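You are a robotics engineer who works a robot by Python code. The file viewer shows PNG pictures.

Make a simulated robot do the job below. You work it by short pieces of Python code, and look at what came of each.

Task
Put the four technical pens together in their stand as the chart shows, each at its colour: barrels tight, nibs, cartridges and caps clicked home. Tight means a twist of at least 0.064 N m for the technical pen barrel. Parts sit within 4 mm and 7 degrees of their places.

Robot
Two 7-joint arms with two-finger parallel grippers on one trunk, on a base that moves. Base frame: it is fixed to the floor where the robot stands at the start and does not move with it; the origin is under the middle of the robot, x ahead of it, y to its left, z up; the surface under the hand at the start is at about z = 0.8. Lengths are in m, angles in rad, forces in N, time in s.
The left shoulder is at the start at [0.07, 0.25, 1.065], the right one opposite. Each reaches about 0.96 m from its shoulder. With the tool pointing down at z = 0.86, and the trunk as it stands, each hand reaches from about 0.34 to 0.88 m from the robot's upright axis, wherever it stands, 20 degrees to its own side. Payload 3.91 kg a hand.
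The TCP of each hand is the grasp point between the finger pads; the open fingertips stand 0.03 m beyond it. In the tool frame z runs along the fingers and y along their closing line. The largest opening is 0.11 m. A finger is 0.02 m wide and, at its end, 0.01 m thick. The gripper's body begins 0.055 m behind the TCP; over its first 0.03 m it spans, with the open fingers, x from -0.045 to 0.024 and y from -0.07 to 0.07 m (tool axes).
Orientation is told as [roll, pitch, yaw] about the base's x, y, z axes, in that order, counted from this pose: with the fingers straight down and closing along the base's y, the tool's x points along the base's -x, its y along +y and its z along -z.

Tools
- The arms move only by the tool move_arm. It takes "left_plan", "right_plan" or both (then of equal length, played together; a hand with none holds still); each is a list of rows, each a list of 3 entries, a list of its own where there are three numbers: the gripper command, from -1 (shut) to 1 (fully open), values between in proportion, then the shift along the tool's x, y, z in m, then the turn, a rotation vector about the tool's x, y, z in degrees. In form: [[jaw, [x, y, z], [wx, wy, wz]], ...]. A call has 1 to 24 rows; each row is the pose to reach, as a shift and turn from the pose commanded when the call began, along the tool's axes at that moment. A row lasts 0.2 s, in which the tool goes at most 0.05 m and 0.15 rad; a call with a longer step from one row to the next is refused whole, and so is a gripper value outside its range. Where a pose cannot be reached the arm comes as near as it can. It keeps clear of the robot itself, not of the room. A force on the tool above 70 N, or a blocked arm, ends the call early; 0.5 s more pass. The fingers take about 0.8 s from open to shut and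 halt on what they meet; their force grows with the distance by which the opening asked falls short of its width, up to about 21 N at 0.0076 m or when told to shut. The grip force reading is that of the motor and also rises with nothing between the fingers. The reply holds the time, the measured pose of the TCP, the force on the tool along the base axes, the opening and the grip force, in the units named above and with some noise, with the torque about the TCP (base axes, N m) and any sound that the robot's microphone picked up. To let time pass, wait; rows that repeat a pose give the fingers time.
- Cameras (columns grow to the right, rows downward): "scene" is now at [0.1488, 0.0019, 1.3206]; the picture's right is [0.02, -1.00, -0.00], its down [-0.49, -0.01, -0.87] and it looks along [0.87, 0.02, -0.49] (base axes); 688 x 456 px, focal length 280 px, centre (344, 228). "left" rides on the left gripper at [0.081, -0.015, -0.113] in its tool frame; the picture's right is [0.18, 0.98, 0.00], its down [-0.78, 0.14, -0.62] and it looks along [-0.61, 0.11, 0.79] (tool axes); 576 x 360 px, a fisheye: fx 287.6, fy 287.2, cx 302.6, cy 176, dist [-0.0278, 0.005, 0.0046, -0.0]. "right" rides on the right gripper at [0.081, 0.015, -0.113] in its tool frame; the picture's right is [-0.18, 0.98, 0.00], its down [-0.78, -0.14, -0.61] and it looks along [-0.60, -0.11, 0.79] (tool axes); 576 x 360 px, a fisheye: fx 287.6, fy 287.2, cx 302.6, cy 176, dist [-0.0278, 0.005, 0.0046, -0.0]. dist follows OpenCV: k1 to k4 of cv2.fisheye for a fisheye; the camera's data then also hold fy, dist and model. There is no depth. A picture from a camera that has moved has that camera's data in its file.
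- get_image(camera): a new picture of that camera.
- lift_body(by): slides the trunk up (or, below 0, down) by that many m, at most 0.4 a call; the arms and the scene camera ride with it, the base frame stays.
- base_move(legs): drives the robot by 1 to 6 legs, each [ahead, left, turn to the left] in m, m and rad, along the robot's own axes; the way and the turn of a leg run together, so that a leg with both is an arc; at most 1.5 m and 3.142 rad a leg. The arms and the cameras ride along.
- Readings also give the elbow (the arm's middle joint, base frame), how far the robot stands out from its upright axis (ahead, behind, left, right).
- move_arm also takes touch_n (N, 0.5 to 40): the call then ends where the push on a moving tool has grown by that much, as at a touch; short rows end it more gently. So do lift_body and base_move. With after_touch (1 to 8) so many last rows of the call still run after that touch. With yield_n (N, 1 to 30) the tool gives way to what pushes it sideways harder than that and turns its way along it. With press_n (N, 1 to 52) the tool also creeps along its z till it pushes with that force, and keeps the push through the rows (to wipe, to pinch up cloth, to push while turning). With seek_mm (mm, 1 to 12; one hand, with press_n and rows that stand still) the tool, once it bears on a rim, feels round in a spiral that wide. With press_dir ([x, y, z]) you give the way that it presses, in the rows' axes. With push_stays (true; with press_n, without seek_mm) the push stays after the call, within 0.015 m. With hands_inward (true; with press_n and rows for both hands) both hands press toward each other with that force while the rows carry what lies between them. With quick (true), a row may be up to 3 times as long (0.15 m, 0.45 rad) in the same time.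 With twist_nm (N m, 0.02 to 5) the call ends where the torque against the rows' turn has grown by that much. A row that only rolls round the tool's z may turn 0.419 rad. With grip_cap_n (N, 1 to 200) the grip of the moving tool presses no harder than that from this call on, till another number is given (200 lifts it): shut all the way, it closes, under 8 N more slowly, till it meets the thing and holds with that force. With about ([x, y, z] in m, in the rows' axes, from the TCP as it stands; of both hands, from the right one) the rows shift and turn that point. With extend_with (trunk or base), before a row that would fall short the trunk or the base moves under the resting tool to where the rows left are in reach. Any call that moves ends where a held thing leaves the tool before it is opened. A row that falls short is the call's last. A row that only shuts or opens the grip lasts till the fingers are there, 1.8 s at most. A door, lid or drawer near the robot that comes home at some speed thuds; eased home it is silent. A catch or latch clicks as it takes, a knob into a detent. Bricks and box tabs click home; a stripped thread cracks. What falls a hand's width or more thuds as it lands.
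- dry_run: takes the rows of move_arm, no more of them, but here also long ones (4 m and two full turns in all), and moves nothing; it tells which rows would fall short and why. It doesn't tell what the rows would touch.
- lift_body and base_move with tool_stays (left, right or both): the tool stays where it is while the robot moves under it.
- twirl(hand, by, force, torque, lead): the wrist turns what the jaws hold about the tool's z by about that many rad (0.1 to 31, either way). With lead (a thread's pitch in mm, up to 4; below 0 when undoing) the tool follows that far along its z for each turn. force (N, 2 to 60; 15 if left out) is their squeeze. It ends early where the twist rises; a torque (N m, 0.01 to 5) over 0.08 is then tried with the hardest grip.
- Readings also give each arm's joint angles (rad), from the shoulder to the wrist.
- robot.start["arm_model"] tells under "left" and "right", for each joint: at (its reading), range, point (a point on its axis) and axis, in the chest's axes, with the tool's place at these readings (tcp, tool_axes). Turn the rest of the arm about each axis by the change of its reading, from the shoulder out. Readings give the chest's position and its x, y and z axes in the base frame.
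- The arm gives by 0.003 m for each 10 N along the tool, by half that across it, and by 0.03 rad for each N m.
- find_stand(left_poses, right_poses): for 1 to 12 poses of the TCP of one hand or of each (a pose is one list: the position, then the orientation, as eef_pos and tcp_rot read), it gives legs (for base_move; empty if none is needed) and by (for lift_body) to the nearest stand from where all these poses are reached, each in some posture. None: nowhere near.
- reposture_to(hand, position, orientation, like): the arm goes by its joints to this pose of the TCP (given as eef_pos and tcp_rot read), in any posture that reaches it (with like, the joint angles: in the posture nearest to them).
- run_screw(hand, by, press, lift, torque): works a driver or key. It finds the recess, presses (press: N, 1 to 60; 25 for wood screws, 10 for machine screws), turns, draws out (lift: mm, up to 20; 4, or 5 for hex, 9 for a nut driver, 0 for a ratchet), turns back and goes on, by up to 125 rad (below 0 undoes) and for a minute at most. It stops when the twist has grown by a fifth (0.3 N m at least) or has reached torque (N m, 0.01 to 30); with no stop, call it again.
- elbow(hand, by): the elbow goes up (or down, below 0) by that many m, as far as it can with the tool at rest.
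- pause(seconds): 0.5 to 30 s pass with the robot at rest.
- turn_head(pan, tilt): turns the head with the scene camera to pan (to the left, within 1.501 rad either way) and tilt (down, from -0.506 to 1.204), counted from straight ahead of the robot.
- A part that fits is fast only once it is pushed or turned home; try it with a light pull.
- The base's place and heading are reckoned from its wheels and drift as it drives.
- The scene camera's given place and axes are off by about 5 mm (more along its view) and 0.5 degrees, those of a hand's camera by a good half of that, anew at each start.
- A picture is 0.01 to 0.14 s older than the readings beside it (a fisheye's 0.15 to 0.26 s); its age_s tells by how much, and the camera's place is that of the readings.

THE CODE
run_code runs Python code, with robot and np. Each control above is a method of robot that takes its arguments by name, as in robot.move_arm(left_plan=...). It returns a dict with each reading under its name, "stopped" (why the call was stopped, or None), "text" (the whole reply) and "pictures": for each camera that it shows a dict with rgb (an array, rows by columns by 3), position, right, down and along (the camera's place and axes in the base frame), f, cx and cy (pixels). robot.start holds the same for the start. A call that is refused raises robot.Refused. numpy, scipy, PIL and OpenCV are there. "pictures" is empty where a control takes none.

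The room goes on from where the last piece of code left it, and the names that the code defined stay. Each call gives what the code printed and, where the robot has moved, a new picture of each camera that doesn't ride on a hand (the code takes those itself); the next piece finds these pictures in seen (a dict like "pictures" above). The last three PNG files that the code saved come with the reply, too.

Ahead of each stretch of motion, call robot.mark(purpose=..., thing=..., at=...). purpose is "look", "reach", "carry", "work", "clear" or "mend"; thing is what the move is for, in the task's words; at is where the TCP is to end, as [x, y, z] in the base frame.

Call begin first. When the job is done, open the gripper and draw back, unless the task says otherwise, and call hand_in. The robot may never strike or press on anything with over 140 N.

Request:
begin()

```text
The code runs in /workdir/runs/start0.
clock: 0.0
left_eef_pos: [0.476, 0.1552, 0.9936]
left_tcp_rot: [0.001, 0.002, 0.0]
left_wrist_force: [-0.1, 0.3, -0.2]
left_torque: [0.03, 0.0, 0.03]
left_gripper_width: 0.1102
left_grip_force: 0.1
left_joint angles: [1.422, 0.653, -1.042, 2.061, 1.672, -2.011, 1.4]
left_elbow: [0.3956, 0.4803, 1.0247]
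right_eef_pos: [0.4485, -0.222, 0.992]
right_tcp_rot: [0.0, 0.0, -0.001]
right_wrist_force: [-0.1, -0.2, 0.2]
right_torque: [0.0, 0.04, -0.03]
right_gripper_width: 0.1099
right_grip_force: 0.1
right_joint angles: [1.381, 0.853, -0.976, 2.176, -1.415, 2.011, -1.822]
right_elbow: [0.3433, -0.5397, 1.0216]
trunk travel left (down, up): [-0.5, 0.44]
robot x, y, heading: [-0.0039, 0.0007, -0.0]
stands out: [0.522, 0.29, 0.561, 0.622]
chest position: [0.0045, 0.0004, 1.0644]
chest axes: [[1.0, 0.0, -0.0037], [0.0, 1.0, 0.0003], [0.0037, -0.0003, 1.0]]
head pan, tilt: [0.024, 0.508]
at 0 s; pictures: scene
```

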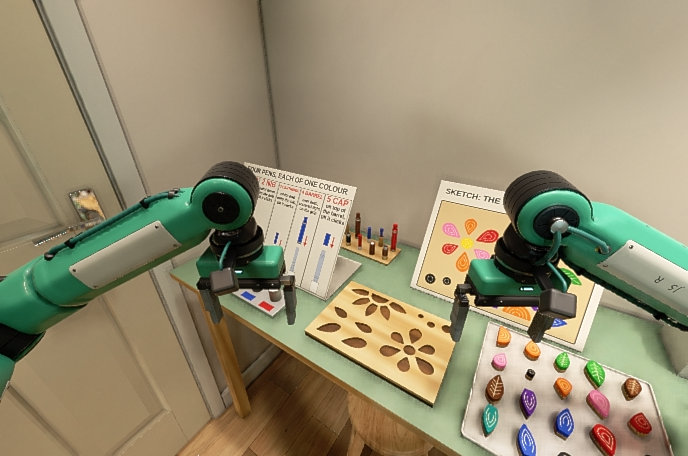

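```python
from PIL import Image
import cv2, json
print({k:(v if k not in('pictures',) else '') for k,v in robot.start.items()})
def save(p,name,s=1):
    im=Image.fromarray(p['rgb'])
    if s!=1: im=im.resize((int(im.width*s),int(im.height*s)),Image.LANCZOS)
    im.save(name)
P={}
for c in ['scene','left','right']:
    r=robot.get_image(camera=c)
    P[c]=r['pictures'][c]
    print({k:v for k,v in P[c].items() if k!='rgb'})
    save(P[c],c+'.png',2)
```

```text
{'stopped': None, 'text': 'clock: 0.0\nleft_eef_pos: [0.476, 0.1552, 0.9936]\nleft_tcp_rot: [0.001, 0.002, 0.0]\nleft_wrist_force: [-0.1, 0.3, -0.2]\nleft_torque: [0.03, 0.0, 0.03]\nleft_gripper_width: 0.1102\nleft_grip_force: 0.1\nleft_joint angles: [1.422, 0.653, -1.042, 2.061, 1.672, -2.011, 1.4]\nleft_elbow: [0.3956, 0.4803, 1.0247]\nright_eef_pos: [0.4485, -0.222, 0.992]\nright_tcp_rot: [0.0, 0.0, -0.001]\nright_wrist_force: [-0.1, -0.2, 0.2]\nright_torque: [0.0, 0.04, -0.03]\nright_gripper_width: 0.1099\nright_grip_force: 0.1\nright_joint angles: [1.381, 0.853, -0.976, 2.176, -1.415, 2.011, -1.822]\nright_elbow: [0.3433, -0.5397, 1.0216]\ntrunk travel left (down, up): [-0.5, 0.44]\nrobot x, y, heading: [-0.0039, 0.0007, -0.0]\nstands out: [0.522, 0.29, 0.561, 0.622]\nchest position: [0.0045, 0.0004, 1.0644]\nchest axes: [[1.0, 0.0, -0.0037], [0.0, 1.0, 0.0003], [0.0037, -0.0003, 1.0]]\nhead pan, tilt: [0.024, 0.508]', 'clock': 0.0, 'left_eef_pos': [0.476, 0.1552, 0.9936], 'left_tcp_rot': [0.001, 0.002, 0.0], 'left_wrist_force': [-0.1, 0.3, -0.2], 'left_torque': [0.03, 0.0, 0.03], 'left_gripper_width': 0.1102, 'left_grip_force': 0.1, 'left_joint angles': [1.422, 0.653, -1.042, 2.061, 1.672, -2.011, 1.4], 'left_elbow': [0.3956, 0.4803, 1.0247], 'right_eef_pos': [0.4485, -0.222, 0.992], 'right_tcp_rot': [0.0,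 0.0, -0.001], 'right_wrist_force': [-0.1, -0.2, 0.2], 'right_torque': [0.0, 0.04, -0.03], 'right_gripper_width': 0.1099, 'right_grip_force': 0.1, 'right_joint angles': [1.381, 0.853, -0.976, 2.176, -1.415, 2.011, -1.822], 'right_elbow': [0.3433, -0.5397, 1.0216], 'trunk travel left (down, up)': [-0.5, 0.44], 'robot x, y, heading': [-0.0039, 0.0007, -0.0], 'stands out': [0.522, 0.29, 0.561, 0.622], 'chest position': [0.0045, 0.0004, 1.0644], 'chest axes': [[1.0, 0.0, -0.0037], [0.0, 1.0, 0.0003], [0.0037, -0.0003, 1.0]], 'head pan, tilt': [0.024, 0.508], 'pictures': '', 'arm_model': {'left': {'at': [1.42175, 0.65293, -1.04266, 2.06141, 1.67185, -2.01097, 1.39888], 'range': [[-1.15192, 2.96706], [-0.40143, 2.56563], [-2.56563, 2.56563], [0.03491, 2.51327], [-2.86234, 2.86234], [-2.00713, 2.00713], [-3.00197, 3.00197]], 'point': [[0.066, 0.1747, 0.0005], [0.066, 0.2503, 0.0005], [0.1603, 0.3232, -0.0133], [0.3922, 0.4796, -0.0371], [0.4297, 0.3783, 0.0154], [0.4679, 0.1541, 0.1229], [0.4683, 0.154, 0.0679]], 'axis': [[0.0, -1.0, 0.0003], [0.1448, 0.0003, 0.9895], [-0.7859, -0.6075, 0.1152], [0.1779, -0.4005, -0.8989], [-0.152, 0.8913, -0.4272], [-0.9852, -0.1711, -0.0064], [-0.0066, 0.0002, 1.0]], 'slides': [False, False, False, False, False, False, False], 'tcp': [0.4692, 0.154, -0.0671], 'tool_axes': [[-1.0, 0.0, -0.0066], [0.0, 1.0, -0.0002], [0.0066, -0.0002, -1.0]]}, 'right': {'at': [1.38056, 0.85329, -0.97634, 2.17555, -1.41494, 2.01027, -1.82247], 'range': [[-1.15192, 2.96706], [-0.40143, 2.56563], [-2.56563, 2.56563], [0.03491, 2.51327], [-2.86234, 2.86234], [-2.00713, 2.00713], [-3.00197, 3.00197]], 'point': [[0.066, -0.1741, 0.0006], [0.066, -0.2497, 0.0007], [0.1436, -0.3401, -0.014], [0.3388, -0.5402, -0.0393], [0.384, -0.4426, 0.0141], [0.44, -0.2221, 0.1214],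 [0.4404, -0.2221, 0.0664]], 'axis': [[0.0, -1.0, 0.0003], [-0.1854, -0.0003, -0.9827], [0.6461, -0.7535, -0.1217], [-0.261, -0.368, 0.8924], [0.2227, 0.8766, 0.4266], [-0.9684, 0.2492, -0.0065], [0.0066, -0.0005, -1.0]], 'slides': [False, False, False, False, False, False, False], 'tcp': [0.4412, -0.2221, -0.0686], 'tool_axes': [[-1.0, 0.0002, -0.0066], [0.0002, 1.0, -0.0005], [0.0066, -0.0005, -1.0]]}}}
{'position': array([0.1488, 0.0019, 1.3206]), 'right': array([ 2.380e-02, -9.997e-01, -4.000e-04]), 'down': array([-0.4891, -0.0113, -0.8722]), 'along': array([ 0.8719,  0.0209, -0.4892]), 'f': 280.0, 'cx': 344.0, 'cy': 228.0, 'age_s': 0.027}
{'position': array([0.3958, 0.1393, 1.107 ]), 'right': array([-1.793e-01,  9.838e-01,  2.000e-04]), 'down': array([0.7763, 0.1414, 0.6142]), 'along': array([ 0.6042,  0.1103, -0.7891]), 'f': 287.6, 'cx': 302.6, 'cy': 176.0, 'fy': 287.2, 'dist': array([-0.0278,  0.005 ,  0.0046, -0.    ]), 'model': 'fisheye', 'age_s': 0.212}
{'position': array([ 0.3685, -0.2093,  1.1043]), 'right': array([1.773e-01, 9.842e-01, 7.000e-04]), 'down': array([ 0.7766, -0.1403,  0.6142]), 'along': array([ 0.6046, -0.1083, -0.7891]), 'f': 287.6, 'cx': 302.6, 'cy': 176.0, 'fy': 287.2, 'dist': array([-0.0278,  0.005 ,  0.0046, -0.    ]), 'model': 'fisheye', 'age_s': 0.238}
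at 0 s; pictures: scene.png, left.png, right.png
```

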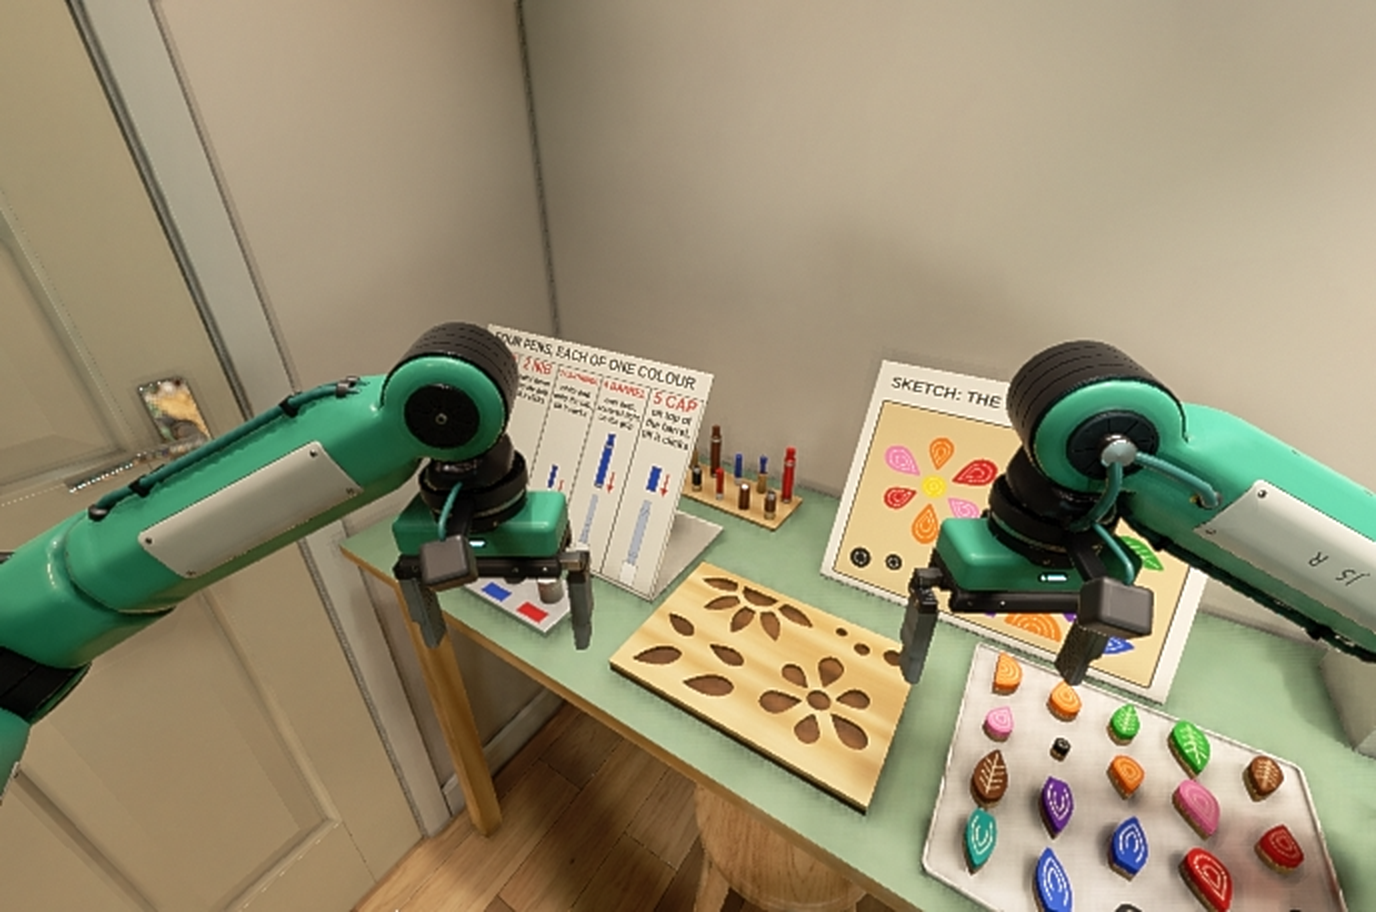

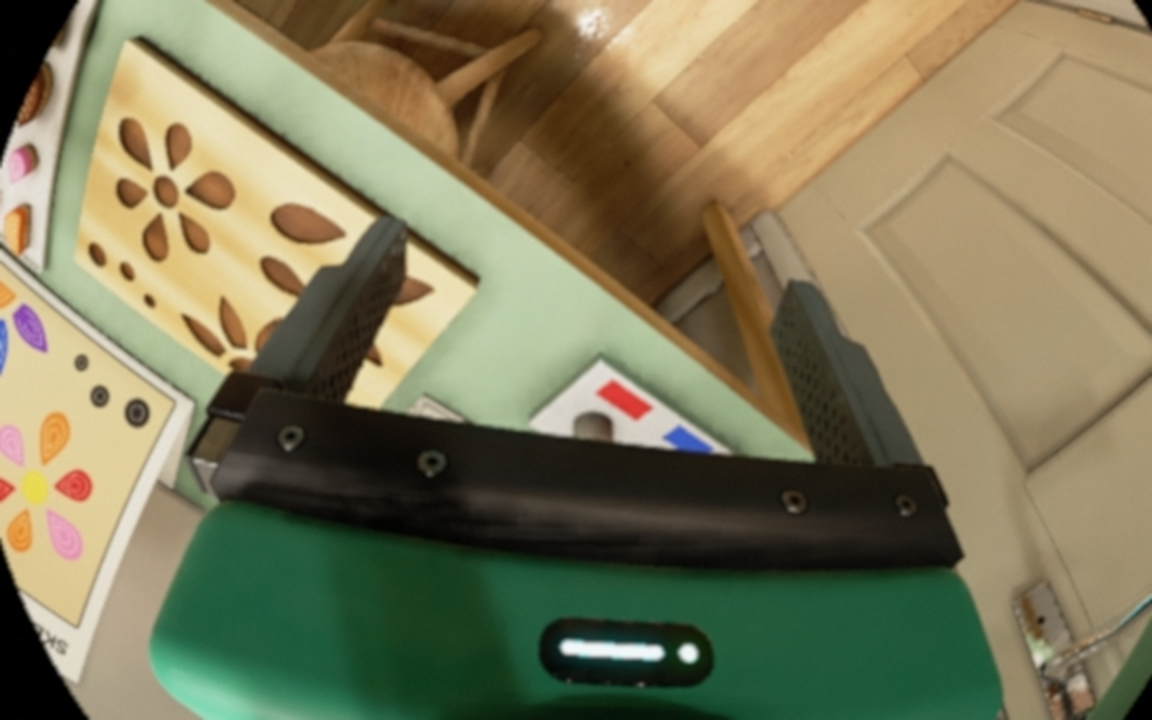

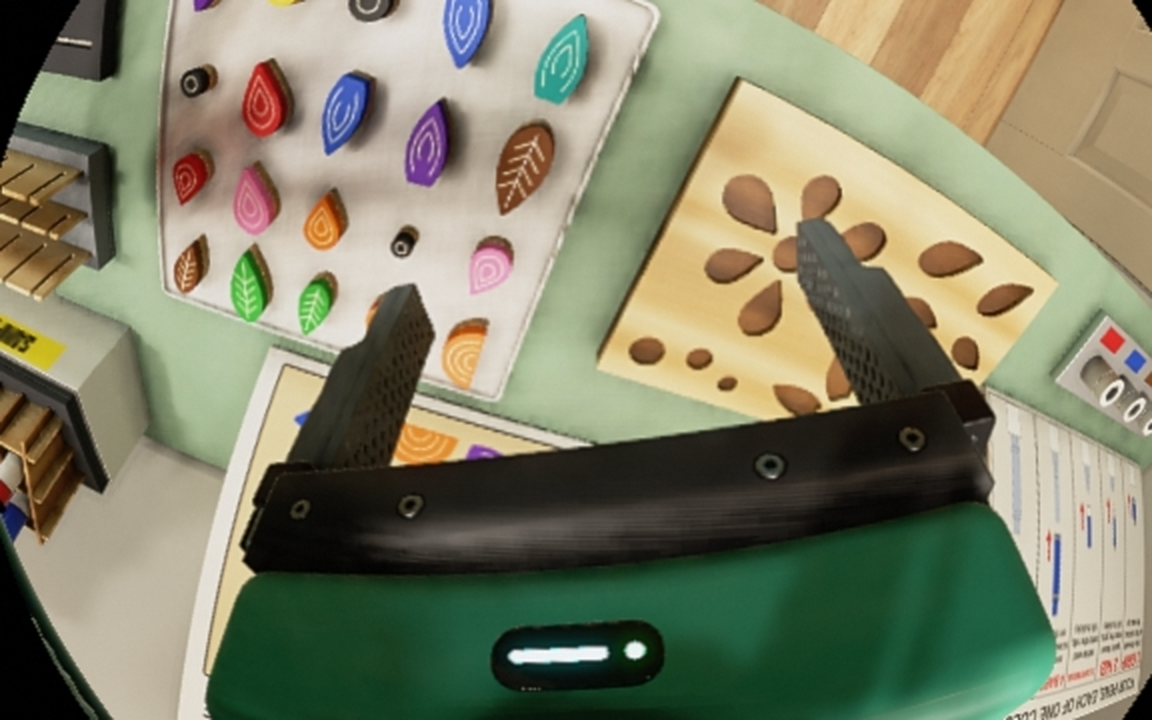

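```python
def ray(p,u,v):
    if p.get('model')=='fisheye':
        K=np.array([[p['f'],0,p['cx']],[0,p['fy'],p['cy']],[0,0,1]])
        x,y=cv2.fisheye.undistortPoints(np.array([[[u,v]]],float),K,np.array(p['dist'],float))[0,0]
    else:
        x=(u-p['cx'])/p['f'];y=(v-p['cy'])/p['f']
    d=x*np.array(p['right'])+y*np.array(p['down'])+np.array(p['along'])
    return d/np.linalg.norm(d)
def atz(p,u,v,z):
    d=ray(p,u,v);o=np.array(p['position'])
    return o+d*(z-o[2])/d[2]
def proj(p,X):
    X=np.atleast_2d(np.array(X,float))-np.array(p['position'])
    c=np.stack([X@p['right'],X@p['down'],X@p['along']],1)
    if p.get('model')=='fisheye':
        r=np.hypot(c[:,0],c[:,1]);th=np.arctan2(r,c[:,2]);k=p['dist']
        td=th*(1+k[0]*th**2+k[1]*th**4+k[2]*th**6+k[3]*th**8)
        s=td/np.maximum(r,1e-12)
        return np.stack([p['cx']+p['f']*c[:,0]*s,p['cy']+p['fy']*c[:,1]*s],1)
    return np.stack([p['cx']+p['f']*c[:,0]/c[:,2],p['cy']+p['f']*c[:,1]/c[:,2]],1)
def crop(p,box,name,s=6):
    im=Image.fromarray(p['rgb']).crop(box)
    im=im.resize((im.width*s,im.height*s),Image.BICUBIC);im.save(name)
crop(P['scene'],(220,150,420,330),'a.png',6)
crop(P['right'],(476,120,576,360),'b.png',5)
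s=P['scene']
for n,(u,v) in dict(tc=(171,272),tedge=(463,455),standcorner=(273,316),rack_c=(388,264),rack_b=(401,250),chartR=(327,299),chart_back=(361,264),board=(305,332),board2=(433,404)).items():
    print(n,atz(s,u,v,0.8).round(3))
```

```text
tc [0.798 0.531 0.8  ]
tedge [ 0.36  -0.178  0.8  ]
standcorner [0.635 0.187 0.8  ]
rack_c [ 0.852 -0.117  0.8  ]
rack_b [ 0.931 -0.169  0.8  ]
chartR [0.696 0.06  0.8  ]
chart_back [ 0.85  -0.034  0.8  ]
board [0.589 0.102 0.8  ]
board2 [ 0.436 -0.151  0.8  ]
at 0 s; pictures: a.png, b.png
```

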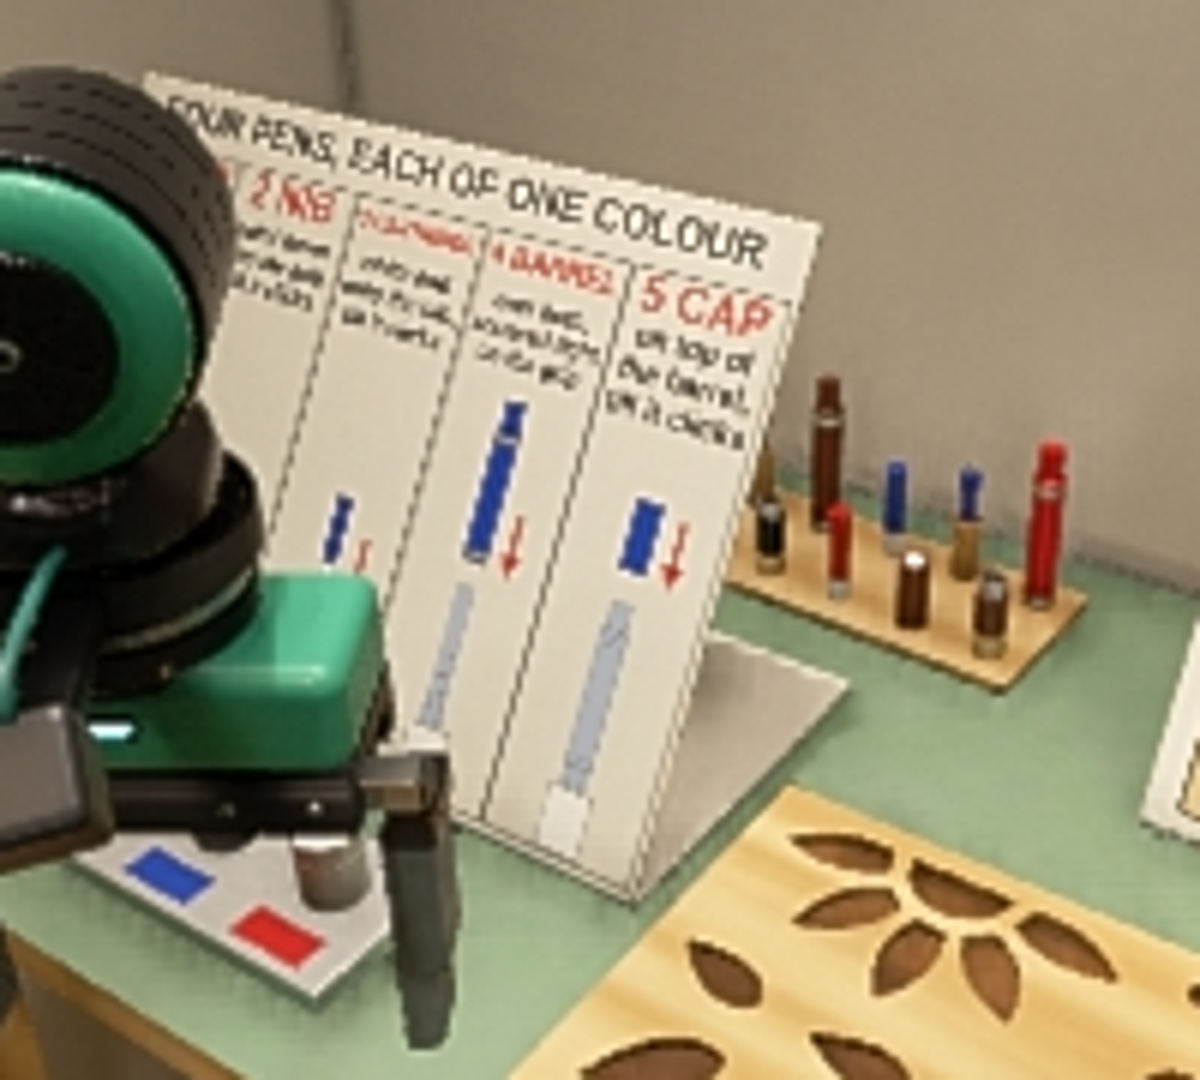

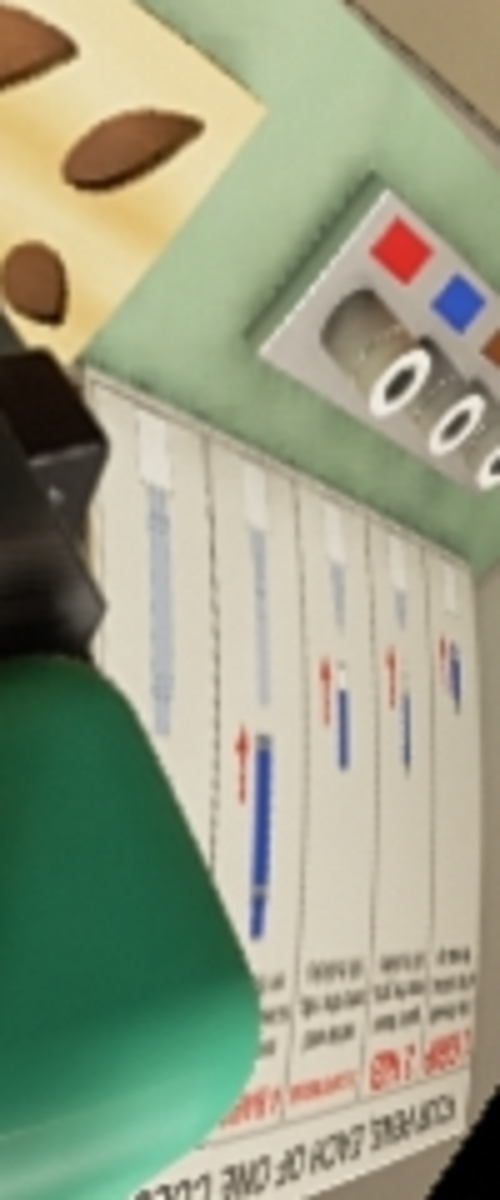

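```python
th=np.radians(-31.7)
A=np.array([np.cos(th),np.sin(th),0]);L=np.array([-np.sin(th),np.cos(th),0])
def al(X): X=np.array(X);return np.array([X@A,X@L,X[2]]).round(3)
for n,(u,v,z) in dict(doorfloor=(212,418,0),doorfloor2=(180,440,0),tableleg=(243,415,0),skirt=(280,352,0),wallback=(412,249,0.8),wallback2=(640,318,0.8),tc=(171,272,.8),tc2=(200,258,.8),stool=(390,450,0.45),stool2=(349,400,.45)).items():
    print(n,al(atz(s,u,v,z)))
def tri(obs):
    M=np.zeros((3,3));b=np.zeros(3)
    for p,u,v in obs:
        d=ray(p,u,v);Q=np.eye(3)-np.outer(d,d);M+=Q;b+=Q@p['position']
    X=np.linalg.solve(M,b)
    return X,[ (proj(p,X)[0]-[u,v]).round(1) for p,u,v in obs]
X,e=tri([(s,305.5,331.5),(P['left'],240,139),(P['right'],528.5,142.5)]);print(X,al(X),e)
X,e=tri([(s,433,402),(P['left'],63,20),(P['right'],368.5,39)]);print(X,al(X),e)
X,e=tri([(s,273,315.5),(P['left'],301,179),(P['right'],553.5,157.5)]);print(X,al(X),e)
# chart top right: on the plane l=0.417
d=ray(s,356.5,187.3);o=s['position'];t=(0.417-o@L)/(d@L);print(al(o+t*d))
d=ray(s,244,162);t=(1.03-o[2])/(d[2]);print(al(o+t*d))
```

```text
doorfloor [0.364 0.923 0.   ]
doorfloor2 [0.241 0.959 0.   ]
tableleg [ 0.446  0.819 -0.   ]
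skirt [0.766 0.909 0.   ]
wallback [0.907 0.317 0.8  ]
wallback2 [ 0.921 -0.255  0.8  ]
tc [0.399 0.871 0.8  ]
tc2 [0.489 0.865 0.8  ]
stool [0.491 0.173 0.45 ]
stool2 [0.541 0.332 0.45 ]
[0.58394057 0.09695377 0.81081735] [0.446 0.389 0.811] [array([ 1. , -1.1]), array([0.7, 2.7]), array([ 0.1, -3.7])]
[ 0.43099151 -0.15072673  0.81556576] [0.446 0.098 0.816] [array([ 2.2, -0.1]), array([ 1.5, -1.1]), array([2.2, 0.9])]
[0.6307423  0.18203136 0.80764093] [0.441 0.486 0.808] [array([ 1.1, -0.5]), array([1.5, 0.4]), array([ 0.2, -0.9])]
[0.701 0.417 1.065]
[0.774 0.939 1.03 ]
at 0 s; pictures: none, as the robot has not moved
```

```python
robot.mark(purpose="look",thing="chart, pen stand and parts rack",at=[0.476,0.155,1.29])
r=robot.lift_body(by=0.30)
r=robot.turn_head(pan=0.15,tilt=0.85)
print(r['text'])
P1={}
for c in ['scene','left','right']:
    P1[c]=robot.get_image(camera=c)['pictures'][c]
    save(P1[c],c+'.png',2)
```

```text
clock: 5.5
left_eef_pos: [0.4771, 0.153, 1.294]
left_tcp_rot: [0.001, 0.002, 0.0]
left_wrist_force: [-0.8, -0.1, -0.3]
left_torque: [0.02, 0.01, 0.0]
left_gripper_width: 0.1102
left_grip_force: 0.0
left_joint angles: [1.417, 0.653, -1.04, 2.065, 1.67, -2.012, 1.401]
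left_elbow: [0.396, 0.4795, 1.3243]
right_eef_pos: [0.4475, -0.2223, 1.2916]
right_tcp_rot: [0.0, 0.001, -0.001]
right_wrist_force: [-0.7, 0.7, 0.3]
right_torque: [0.02, 0.01, 0.0]
right_gripper_width: 0.1099
right_grip_force: 0.1
right_joint angles: [1.377, 0.853, -0.974, 2.178, -1.415, 2.011, -1.82]
right_elbow: [0.345, -0.5396, 1.3244]
trunk travel left (down, up): [-0.8, 0.14]
robot x, y, heading: [-0.0039, 0.0007, -0.0]
stands out: [0.523, 0.29, 0.561, 0.623]
chest position: [0.0042, -0.0009, 1.3661]
chest axes: [[1.0, 0.0, -0.0038], [0.0, 1.0, 0.0003], [0.0038, -0.0003, 1.0]]
head pan, tilt: [0.15, 0.85]
at 5 s; pictures: scene, scene.png, left.png, right.png
```

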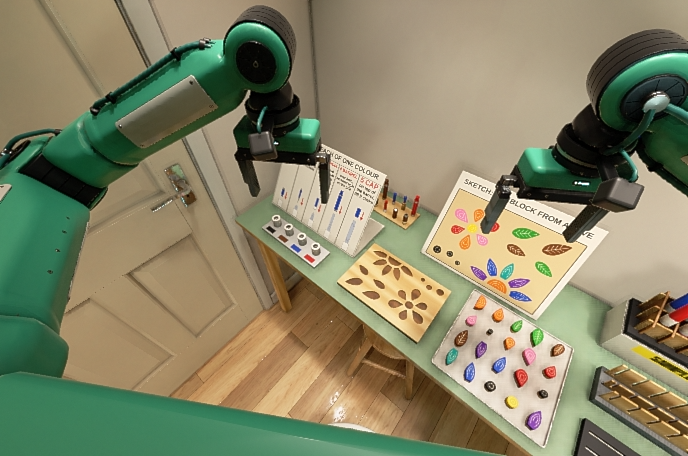

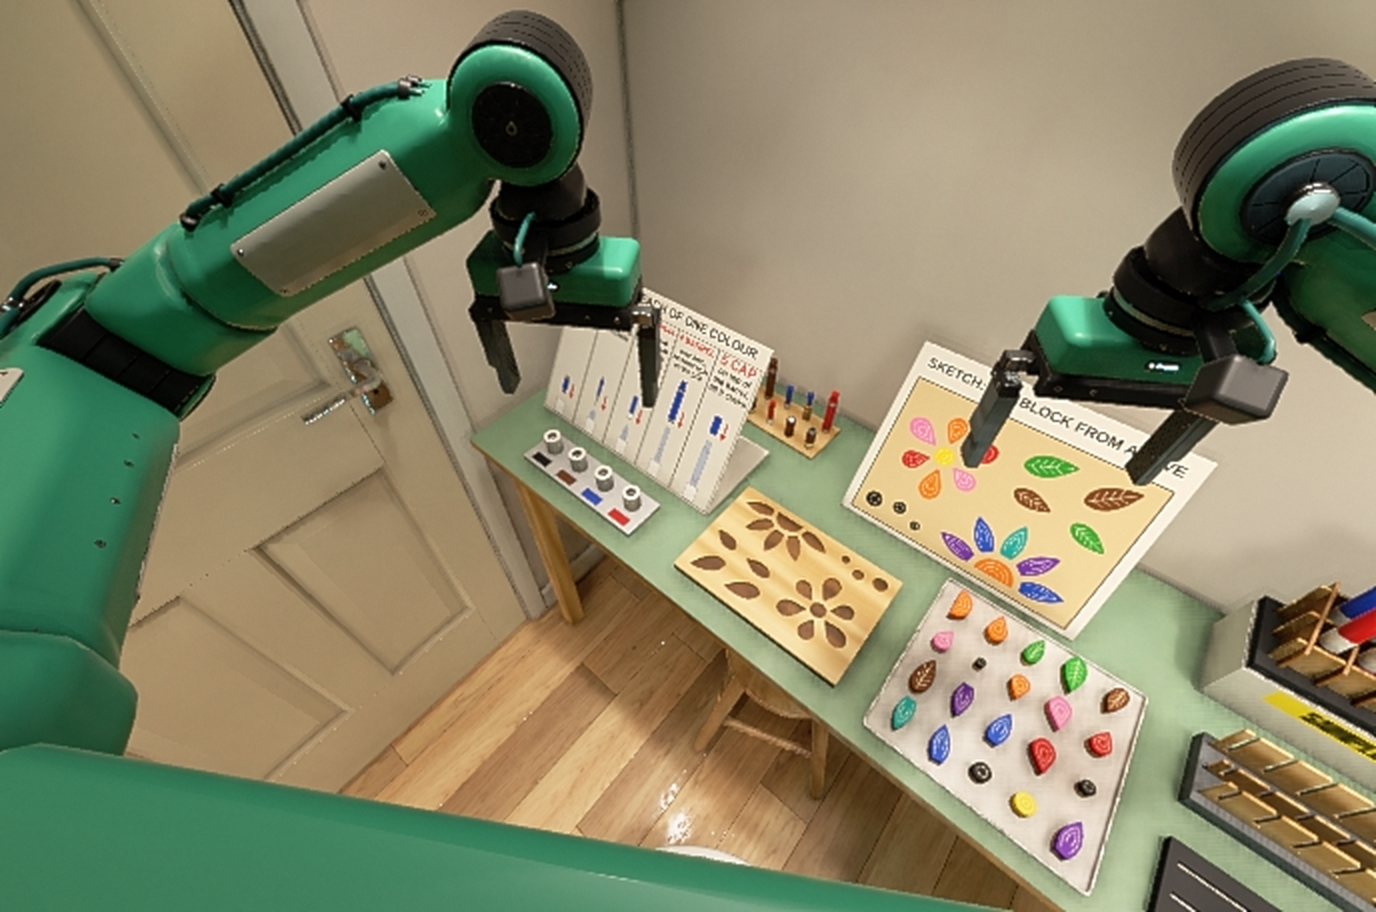

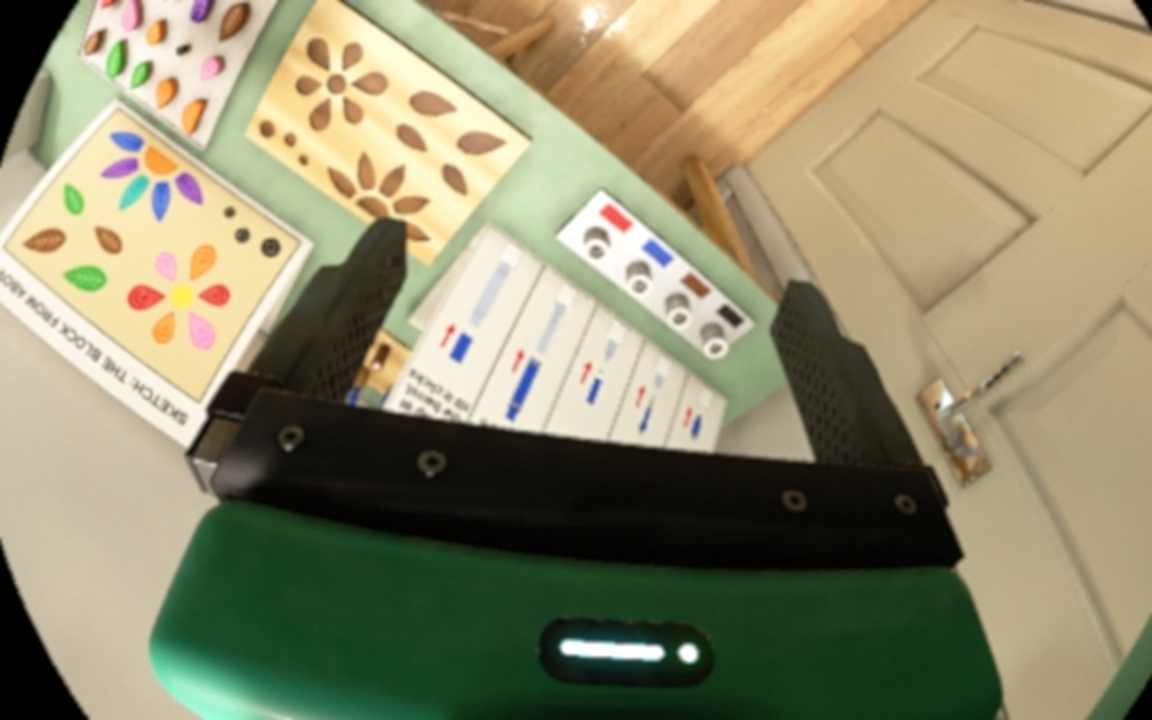

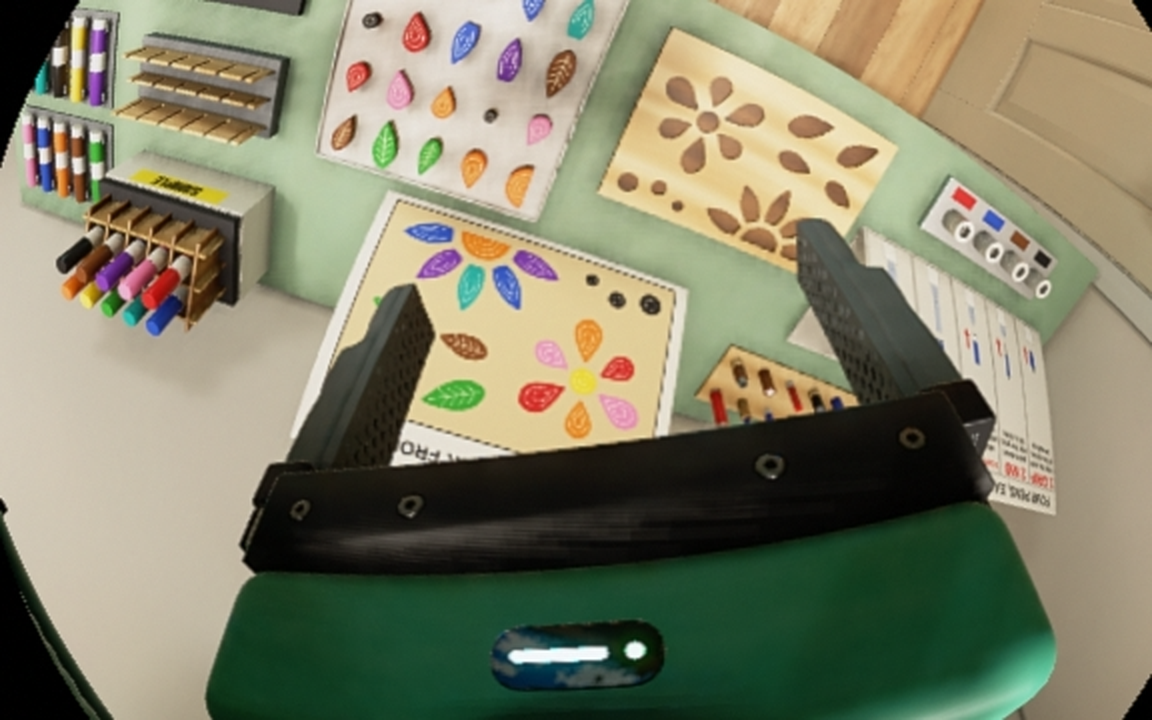

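```python
crop(P1['scene'],(230,130,430,280),'a.png',6)
crop(P1['right'],(330,70,560,270),'b.png',5)
s1=P1['scene'];l1=P1['left'];r1=P1['right']
def T(n,obs):
    X,e=tri(obs);print(n,X.round(4),al(X),e);return X
T('chartTR',[(s,356.5,187.3),(s1,386.5,175)])
T('chartTL',[(s,244,162),(r1,528,257)])
T('chartBR',[(s,325.5,300),(s1,354,256.5),(l1,245,112),(r1,431,114)])
T('chartBL',[(s1,272,204),(l1,364,200),(r1,520,166)])
T('chartback',[(s,361.5,264),(s1,384.5,226.5),(l1,204,160),(r1,394,170)])
T('rackFR',[(s,387,265),(s1,405.5,229),(r1,365.5,172.5)])
T('rackBR',[(s,401,250),(s1,420,215.5),(r1,348,197)])
T('sock red',[(s1,315.5,246),(l1,298.5,125),(r1,482,115.5)])
T('sock black',[(s1,276.5,217.5),(l1,357,174),(r1,521.5,144.5)])
for n,(u,v,z) in dict(stoolfoot=(349,377,0),stoolfoot2=(408,398,0),base=(350,424,0.3),door=(265,310,0),door2=(172,395,0)).items():
    print(n,al(atz(s1,u,v,z)))
T('handle',[(s,35,245),(s1,152,212),(l1,510,178)])
```

```text
chartTR [ 0.8184 -0.0136  1.0635] [0.703 0.419 1.064] [array([-0.1, -0. ]), array([0.1, 0. ])]
chartTL [1.0706 0.3588 1.0505] [0.722 0.868 1.05 ] [array([0.6, 0.9]), array([0.8, 0.7])]
chartBR [0.7018 0.0604 0.7903] [0.565 0.42  0.79 ] [array([1.5, 0.2]), array([0.7, 0.1]), array([1.6, 0.1]), array([1., 0.])]
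chartBL [0.9279 0.4295 0.7828] [0.564 0.853 0.783] [array([ 1.4, -1.3]), array([ 1.8, -0.6]), array([-0.3, -1.1])]
chartback [ 0.8569 -0.04    0.7946] [0.75  0.416 0.795] [array([1.4, 0.2]), array([ 1.5, -0.5]), array([2.1, 0.1]), array([ 1.5, -0.8])]
rackFR [ 0.868  -0.1186  0.7797] [0.801 0.355 0.78 ] [array([0.4, 1.2]), array([ 0.8, -0.3]), array([1.5, 0.7])]
rackBR [ 0.9437 -0.1744  0.7864] [0.895 0.348 0.786] [array([0.5, 1.3]), array([ 0.8, -0.5]), array([1.7, 0.5])]
sock red [0.6944 0.1891 0.8344] [0.491 0.526 0.834] [array([1.6, 0.2]), array([1.8, 0.7]), array([ 0.5, -0.5])]
sock black [0.805  0.3611 0.8323] [0.495 0.73  0.832] [array([1.7, 0.1]), array([2.1, 0.3]), array([ 0.2, -0.2])]
stoolfoot [0.408 0.302 0.   ]
stoolfoot2 [0.523 0.021 0.   ]
base [0.229 0.154 0.3  ]
door [0.362 0.92  0.   ]
door2 [-0.223  0.921  0.   ]
handle [0.6284 0.6603 0.9996] [0.188 0.892 1.   ] [array([1.6, 1.1]), array([ 0.7, -1.1]), array([ 1.7, -0.7])]
at 5 s; pictures: a.png, b.png
```

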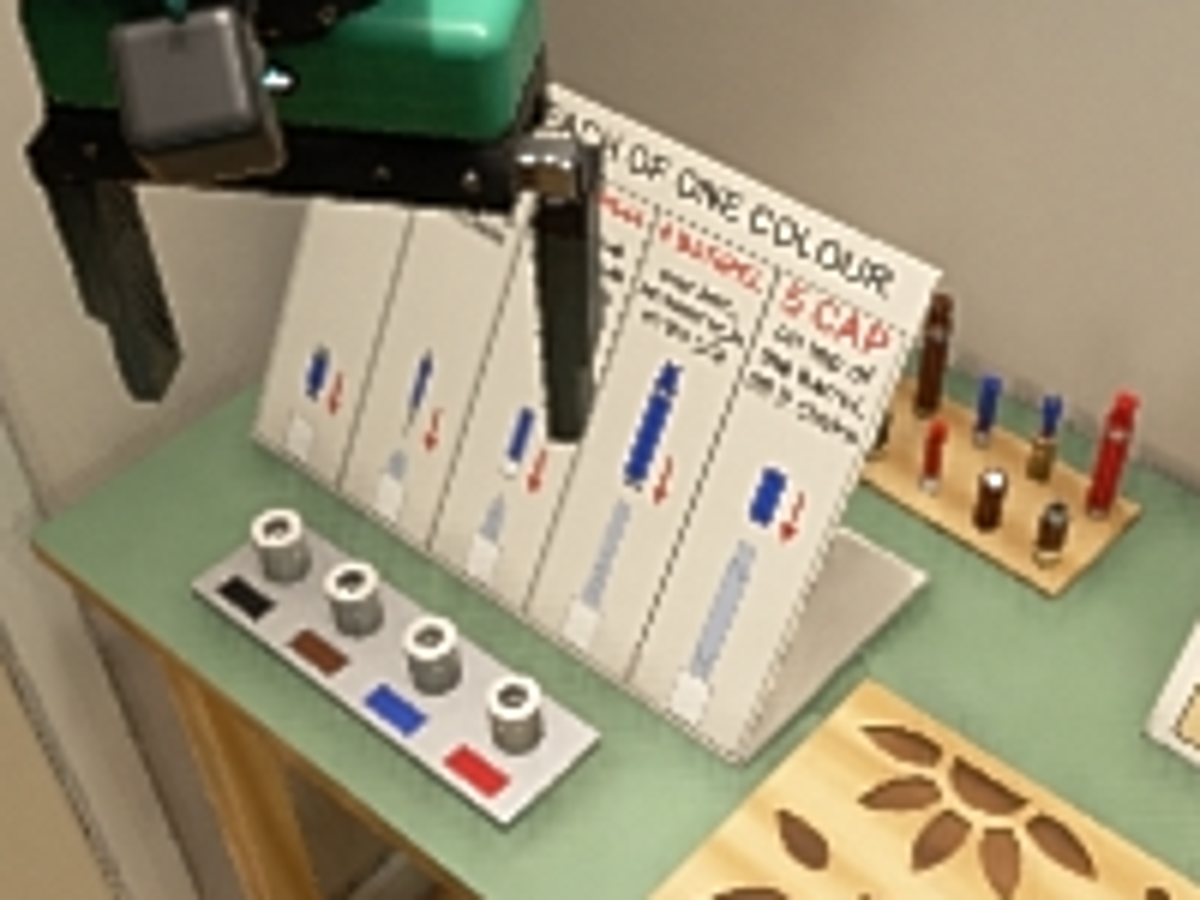

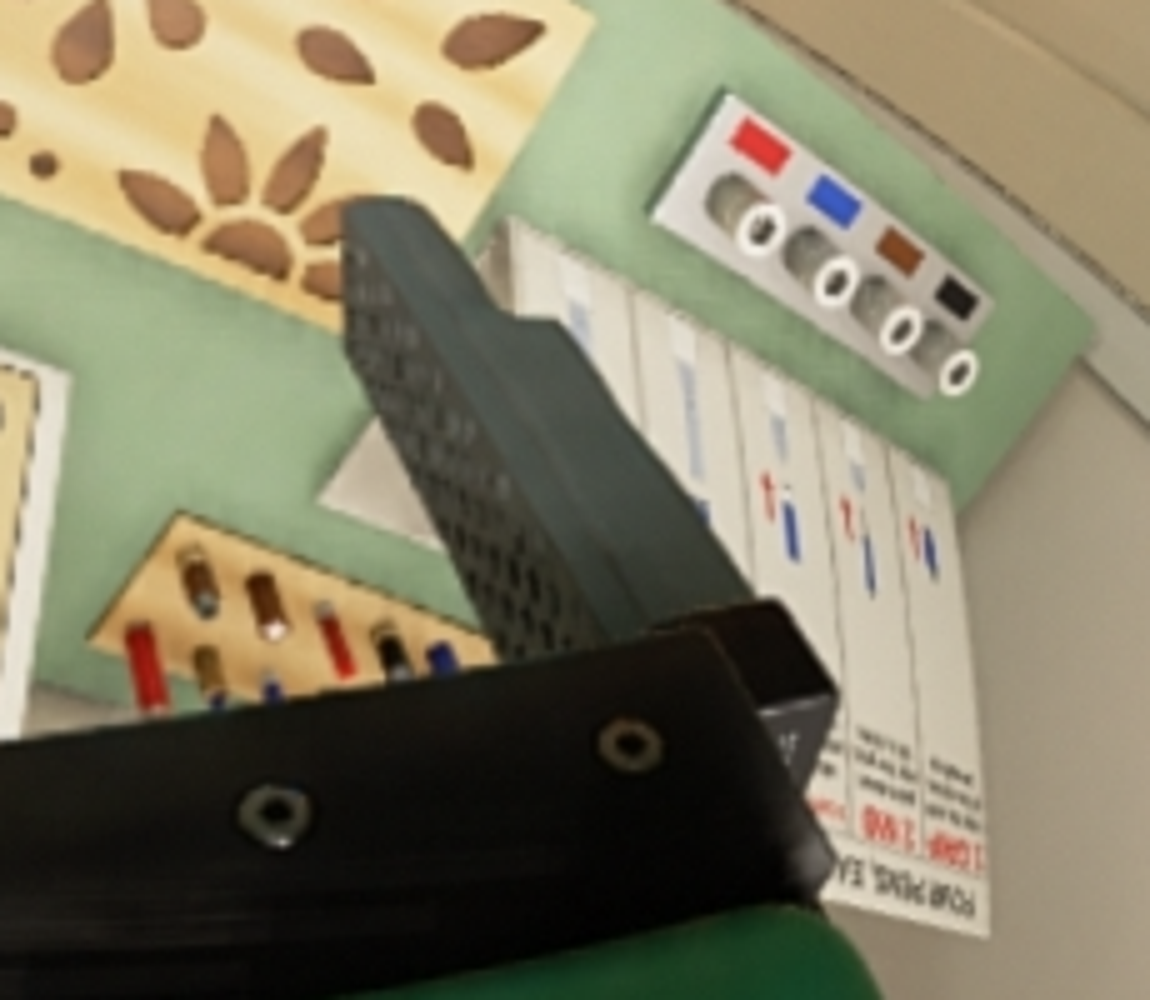

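```python
from scipy.spatial.transform import Rotation as Rot
AM=robot.start['arm_model']
def fk(hand,q,cp=np.zeros(3),cR=np.eye(3)):
    m=AM[hand];R=np.eye(3);t=np.zeros(3);pts=[];axs=[]
    for i in range(7):
        p=np.array(m['point'][i]);a=np.array(m['axis'][i]);a=a/np.linalg.norm(a)
        pts.append(R@p+t);axs.append(R@a)
        d=q[i]-m['at'][i]
        K=np.array([[0,-a[2],a[1]],[a[2],0,-a[0]],[-a[1],a[0],0]])
        Ri=np.eye(3)+np.sin(d)*K+(1-np.cos(d))*K@K
        t=R@(p-Ri@p)+t;R=R@Ri
    tcp=R@np.array(m['tcp'])+t;TR=R@np.array(m['tool_axes']).T
    return (cR@np.array(pts).T).T+cp,(cR@np.array(axs).T).T,cR@tcp+cp,cR@TR
def chest(r): return np.array(r['chest position']),np.array(r['chest axes']).T
for h in ['left','right']:
    pts,axs,tcp,TR=fk(h,r[h+'_joint angles'],*chest(r));print(h,pts.round(3),tcp.round(4),r[h+'_eef_pos'],r[h+'_elbow'])
    print(np.linalg.norm(np.diff(pts,axis=0),axis=1))
def overlay(p,r,name,box=None,sc=3):
    im=cv2.resize(p['rgb'],None,fx=sc,fy=sc,interpolation=cv2.INTER_CUBIC)
    for h in ['left','right']:
        pts,axs,tcp,TR=fk(h,r[h+'_joint angles'],*chest(r))
        ch=[pts[3],pts[4],(pts[4]+pts[5])/2,pts[5],pts[6],tcp]
        for X in ch:
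            d=(X-p['position'])@p['along']
            if d<0.05: continue
            uv=(proj(p,X)[0]+.5)*sc
            cv2.circle(im,tuple(uv.astype(int)),4,(255,0,0),-1)
            e1=np.cross(X-p['position'],[0,0,1]);e1/=np.linalg.norm(e1);e2=np.cross(X-p['position'],e1);e2/=np.linalg.norm(e2)
            tt=np.linspace(0,6.283,40)
            c=(proj(p,X+0.05*(np.outer(np.cos(tt),e1)+np.outer(np.sin(tt),e2)))+.5)*sc
            cv2.polylines(im,[c.astype(np.int32)],True,(255,255,0),1)
        for sg in(-1,1):
            uv=(proj(p,pts[5]+sg*0.045*axs[5])[0]+.5)*sc;cv2.circle(im,tuple(uv.astype(int)),4,(0,0,255),-1)
    Image.fromarray(im).save(name)
overlay(s,robot.start,'a.png',sc=2);overlay(s1,r,'b.png',sc=2)
```

```text
left [[0.07  0.174 1.366]
 [0.07  0.249 1.366]
 [0.164 0.322 1.352]
 [0.396 0.479 1.326]
 [0.434 0.377 1.379]
 [0.472 0.153 1.486]
 [0.472 0.153 1.431]] [0.4722 0.1531 1.2961] [0.4771, 0.153, 1.294] [0.396, 0.4795, 1.3243]
[0.0756     0.1199894  0.28072355 0.12010104 0.25155783 0.05500195]
right [[ 0.07  -0.175  1.366]
 [ 0.07  -0.251  1.366]
 [ 0.148 -0.341  1.351]
 [ 0.343 -0.541  1.324]
 [ 0.388 -0.443  1.378]
 [ 0.444 -0.223  1.485]
 [ 0.444 -0.223  1.43 ]] [ 0.4443 -0.2228  1.295 ] [0.4475, -0.2223, 1.2916] [0.345, -0.5396, 1.3244]
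[0.07560007 0.12004215 0.28068451 0.12008506 0.25153475 0.05500185]
at 5 s; pictures: a.png, b.png
```

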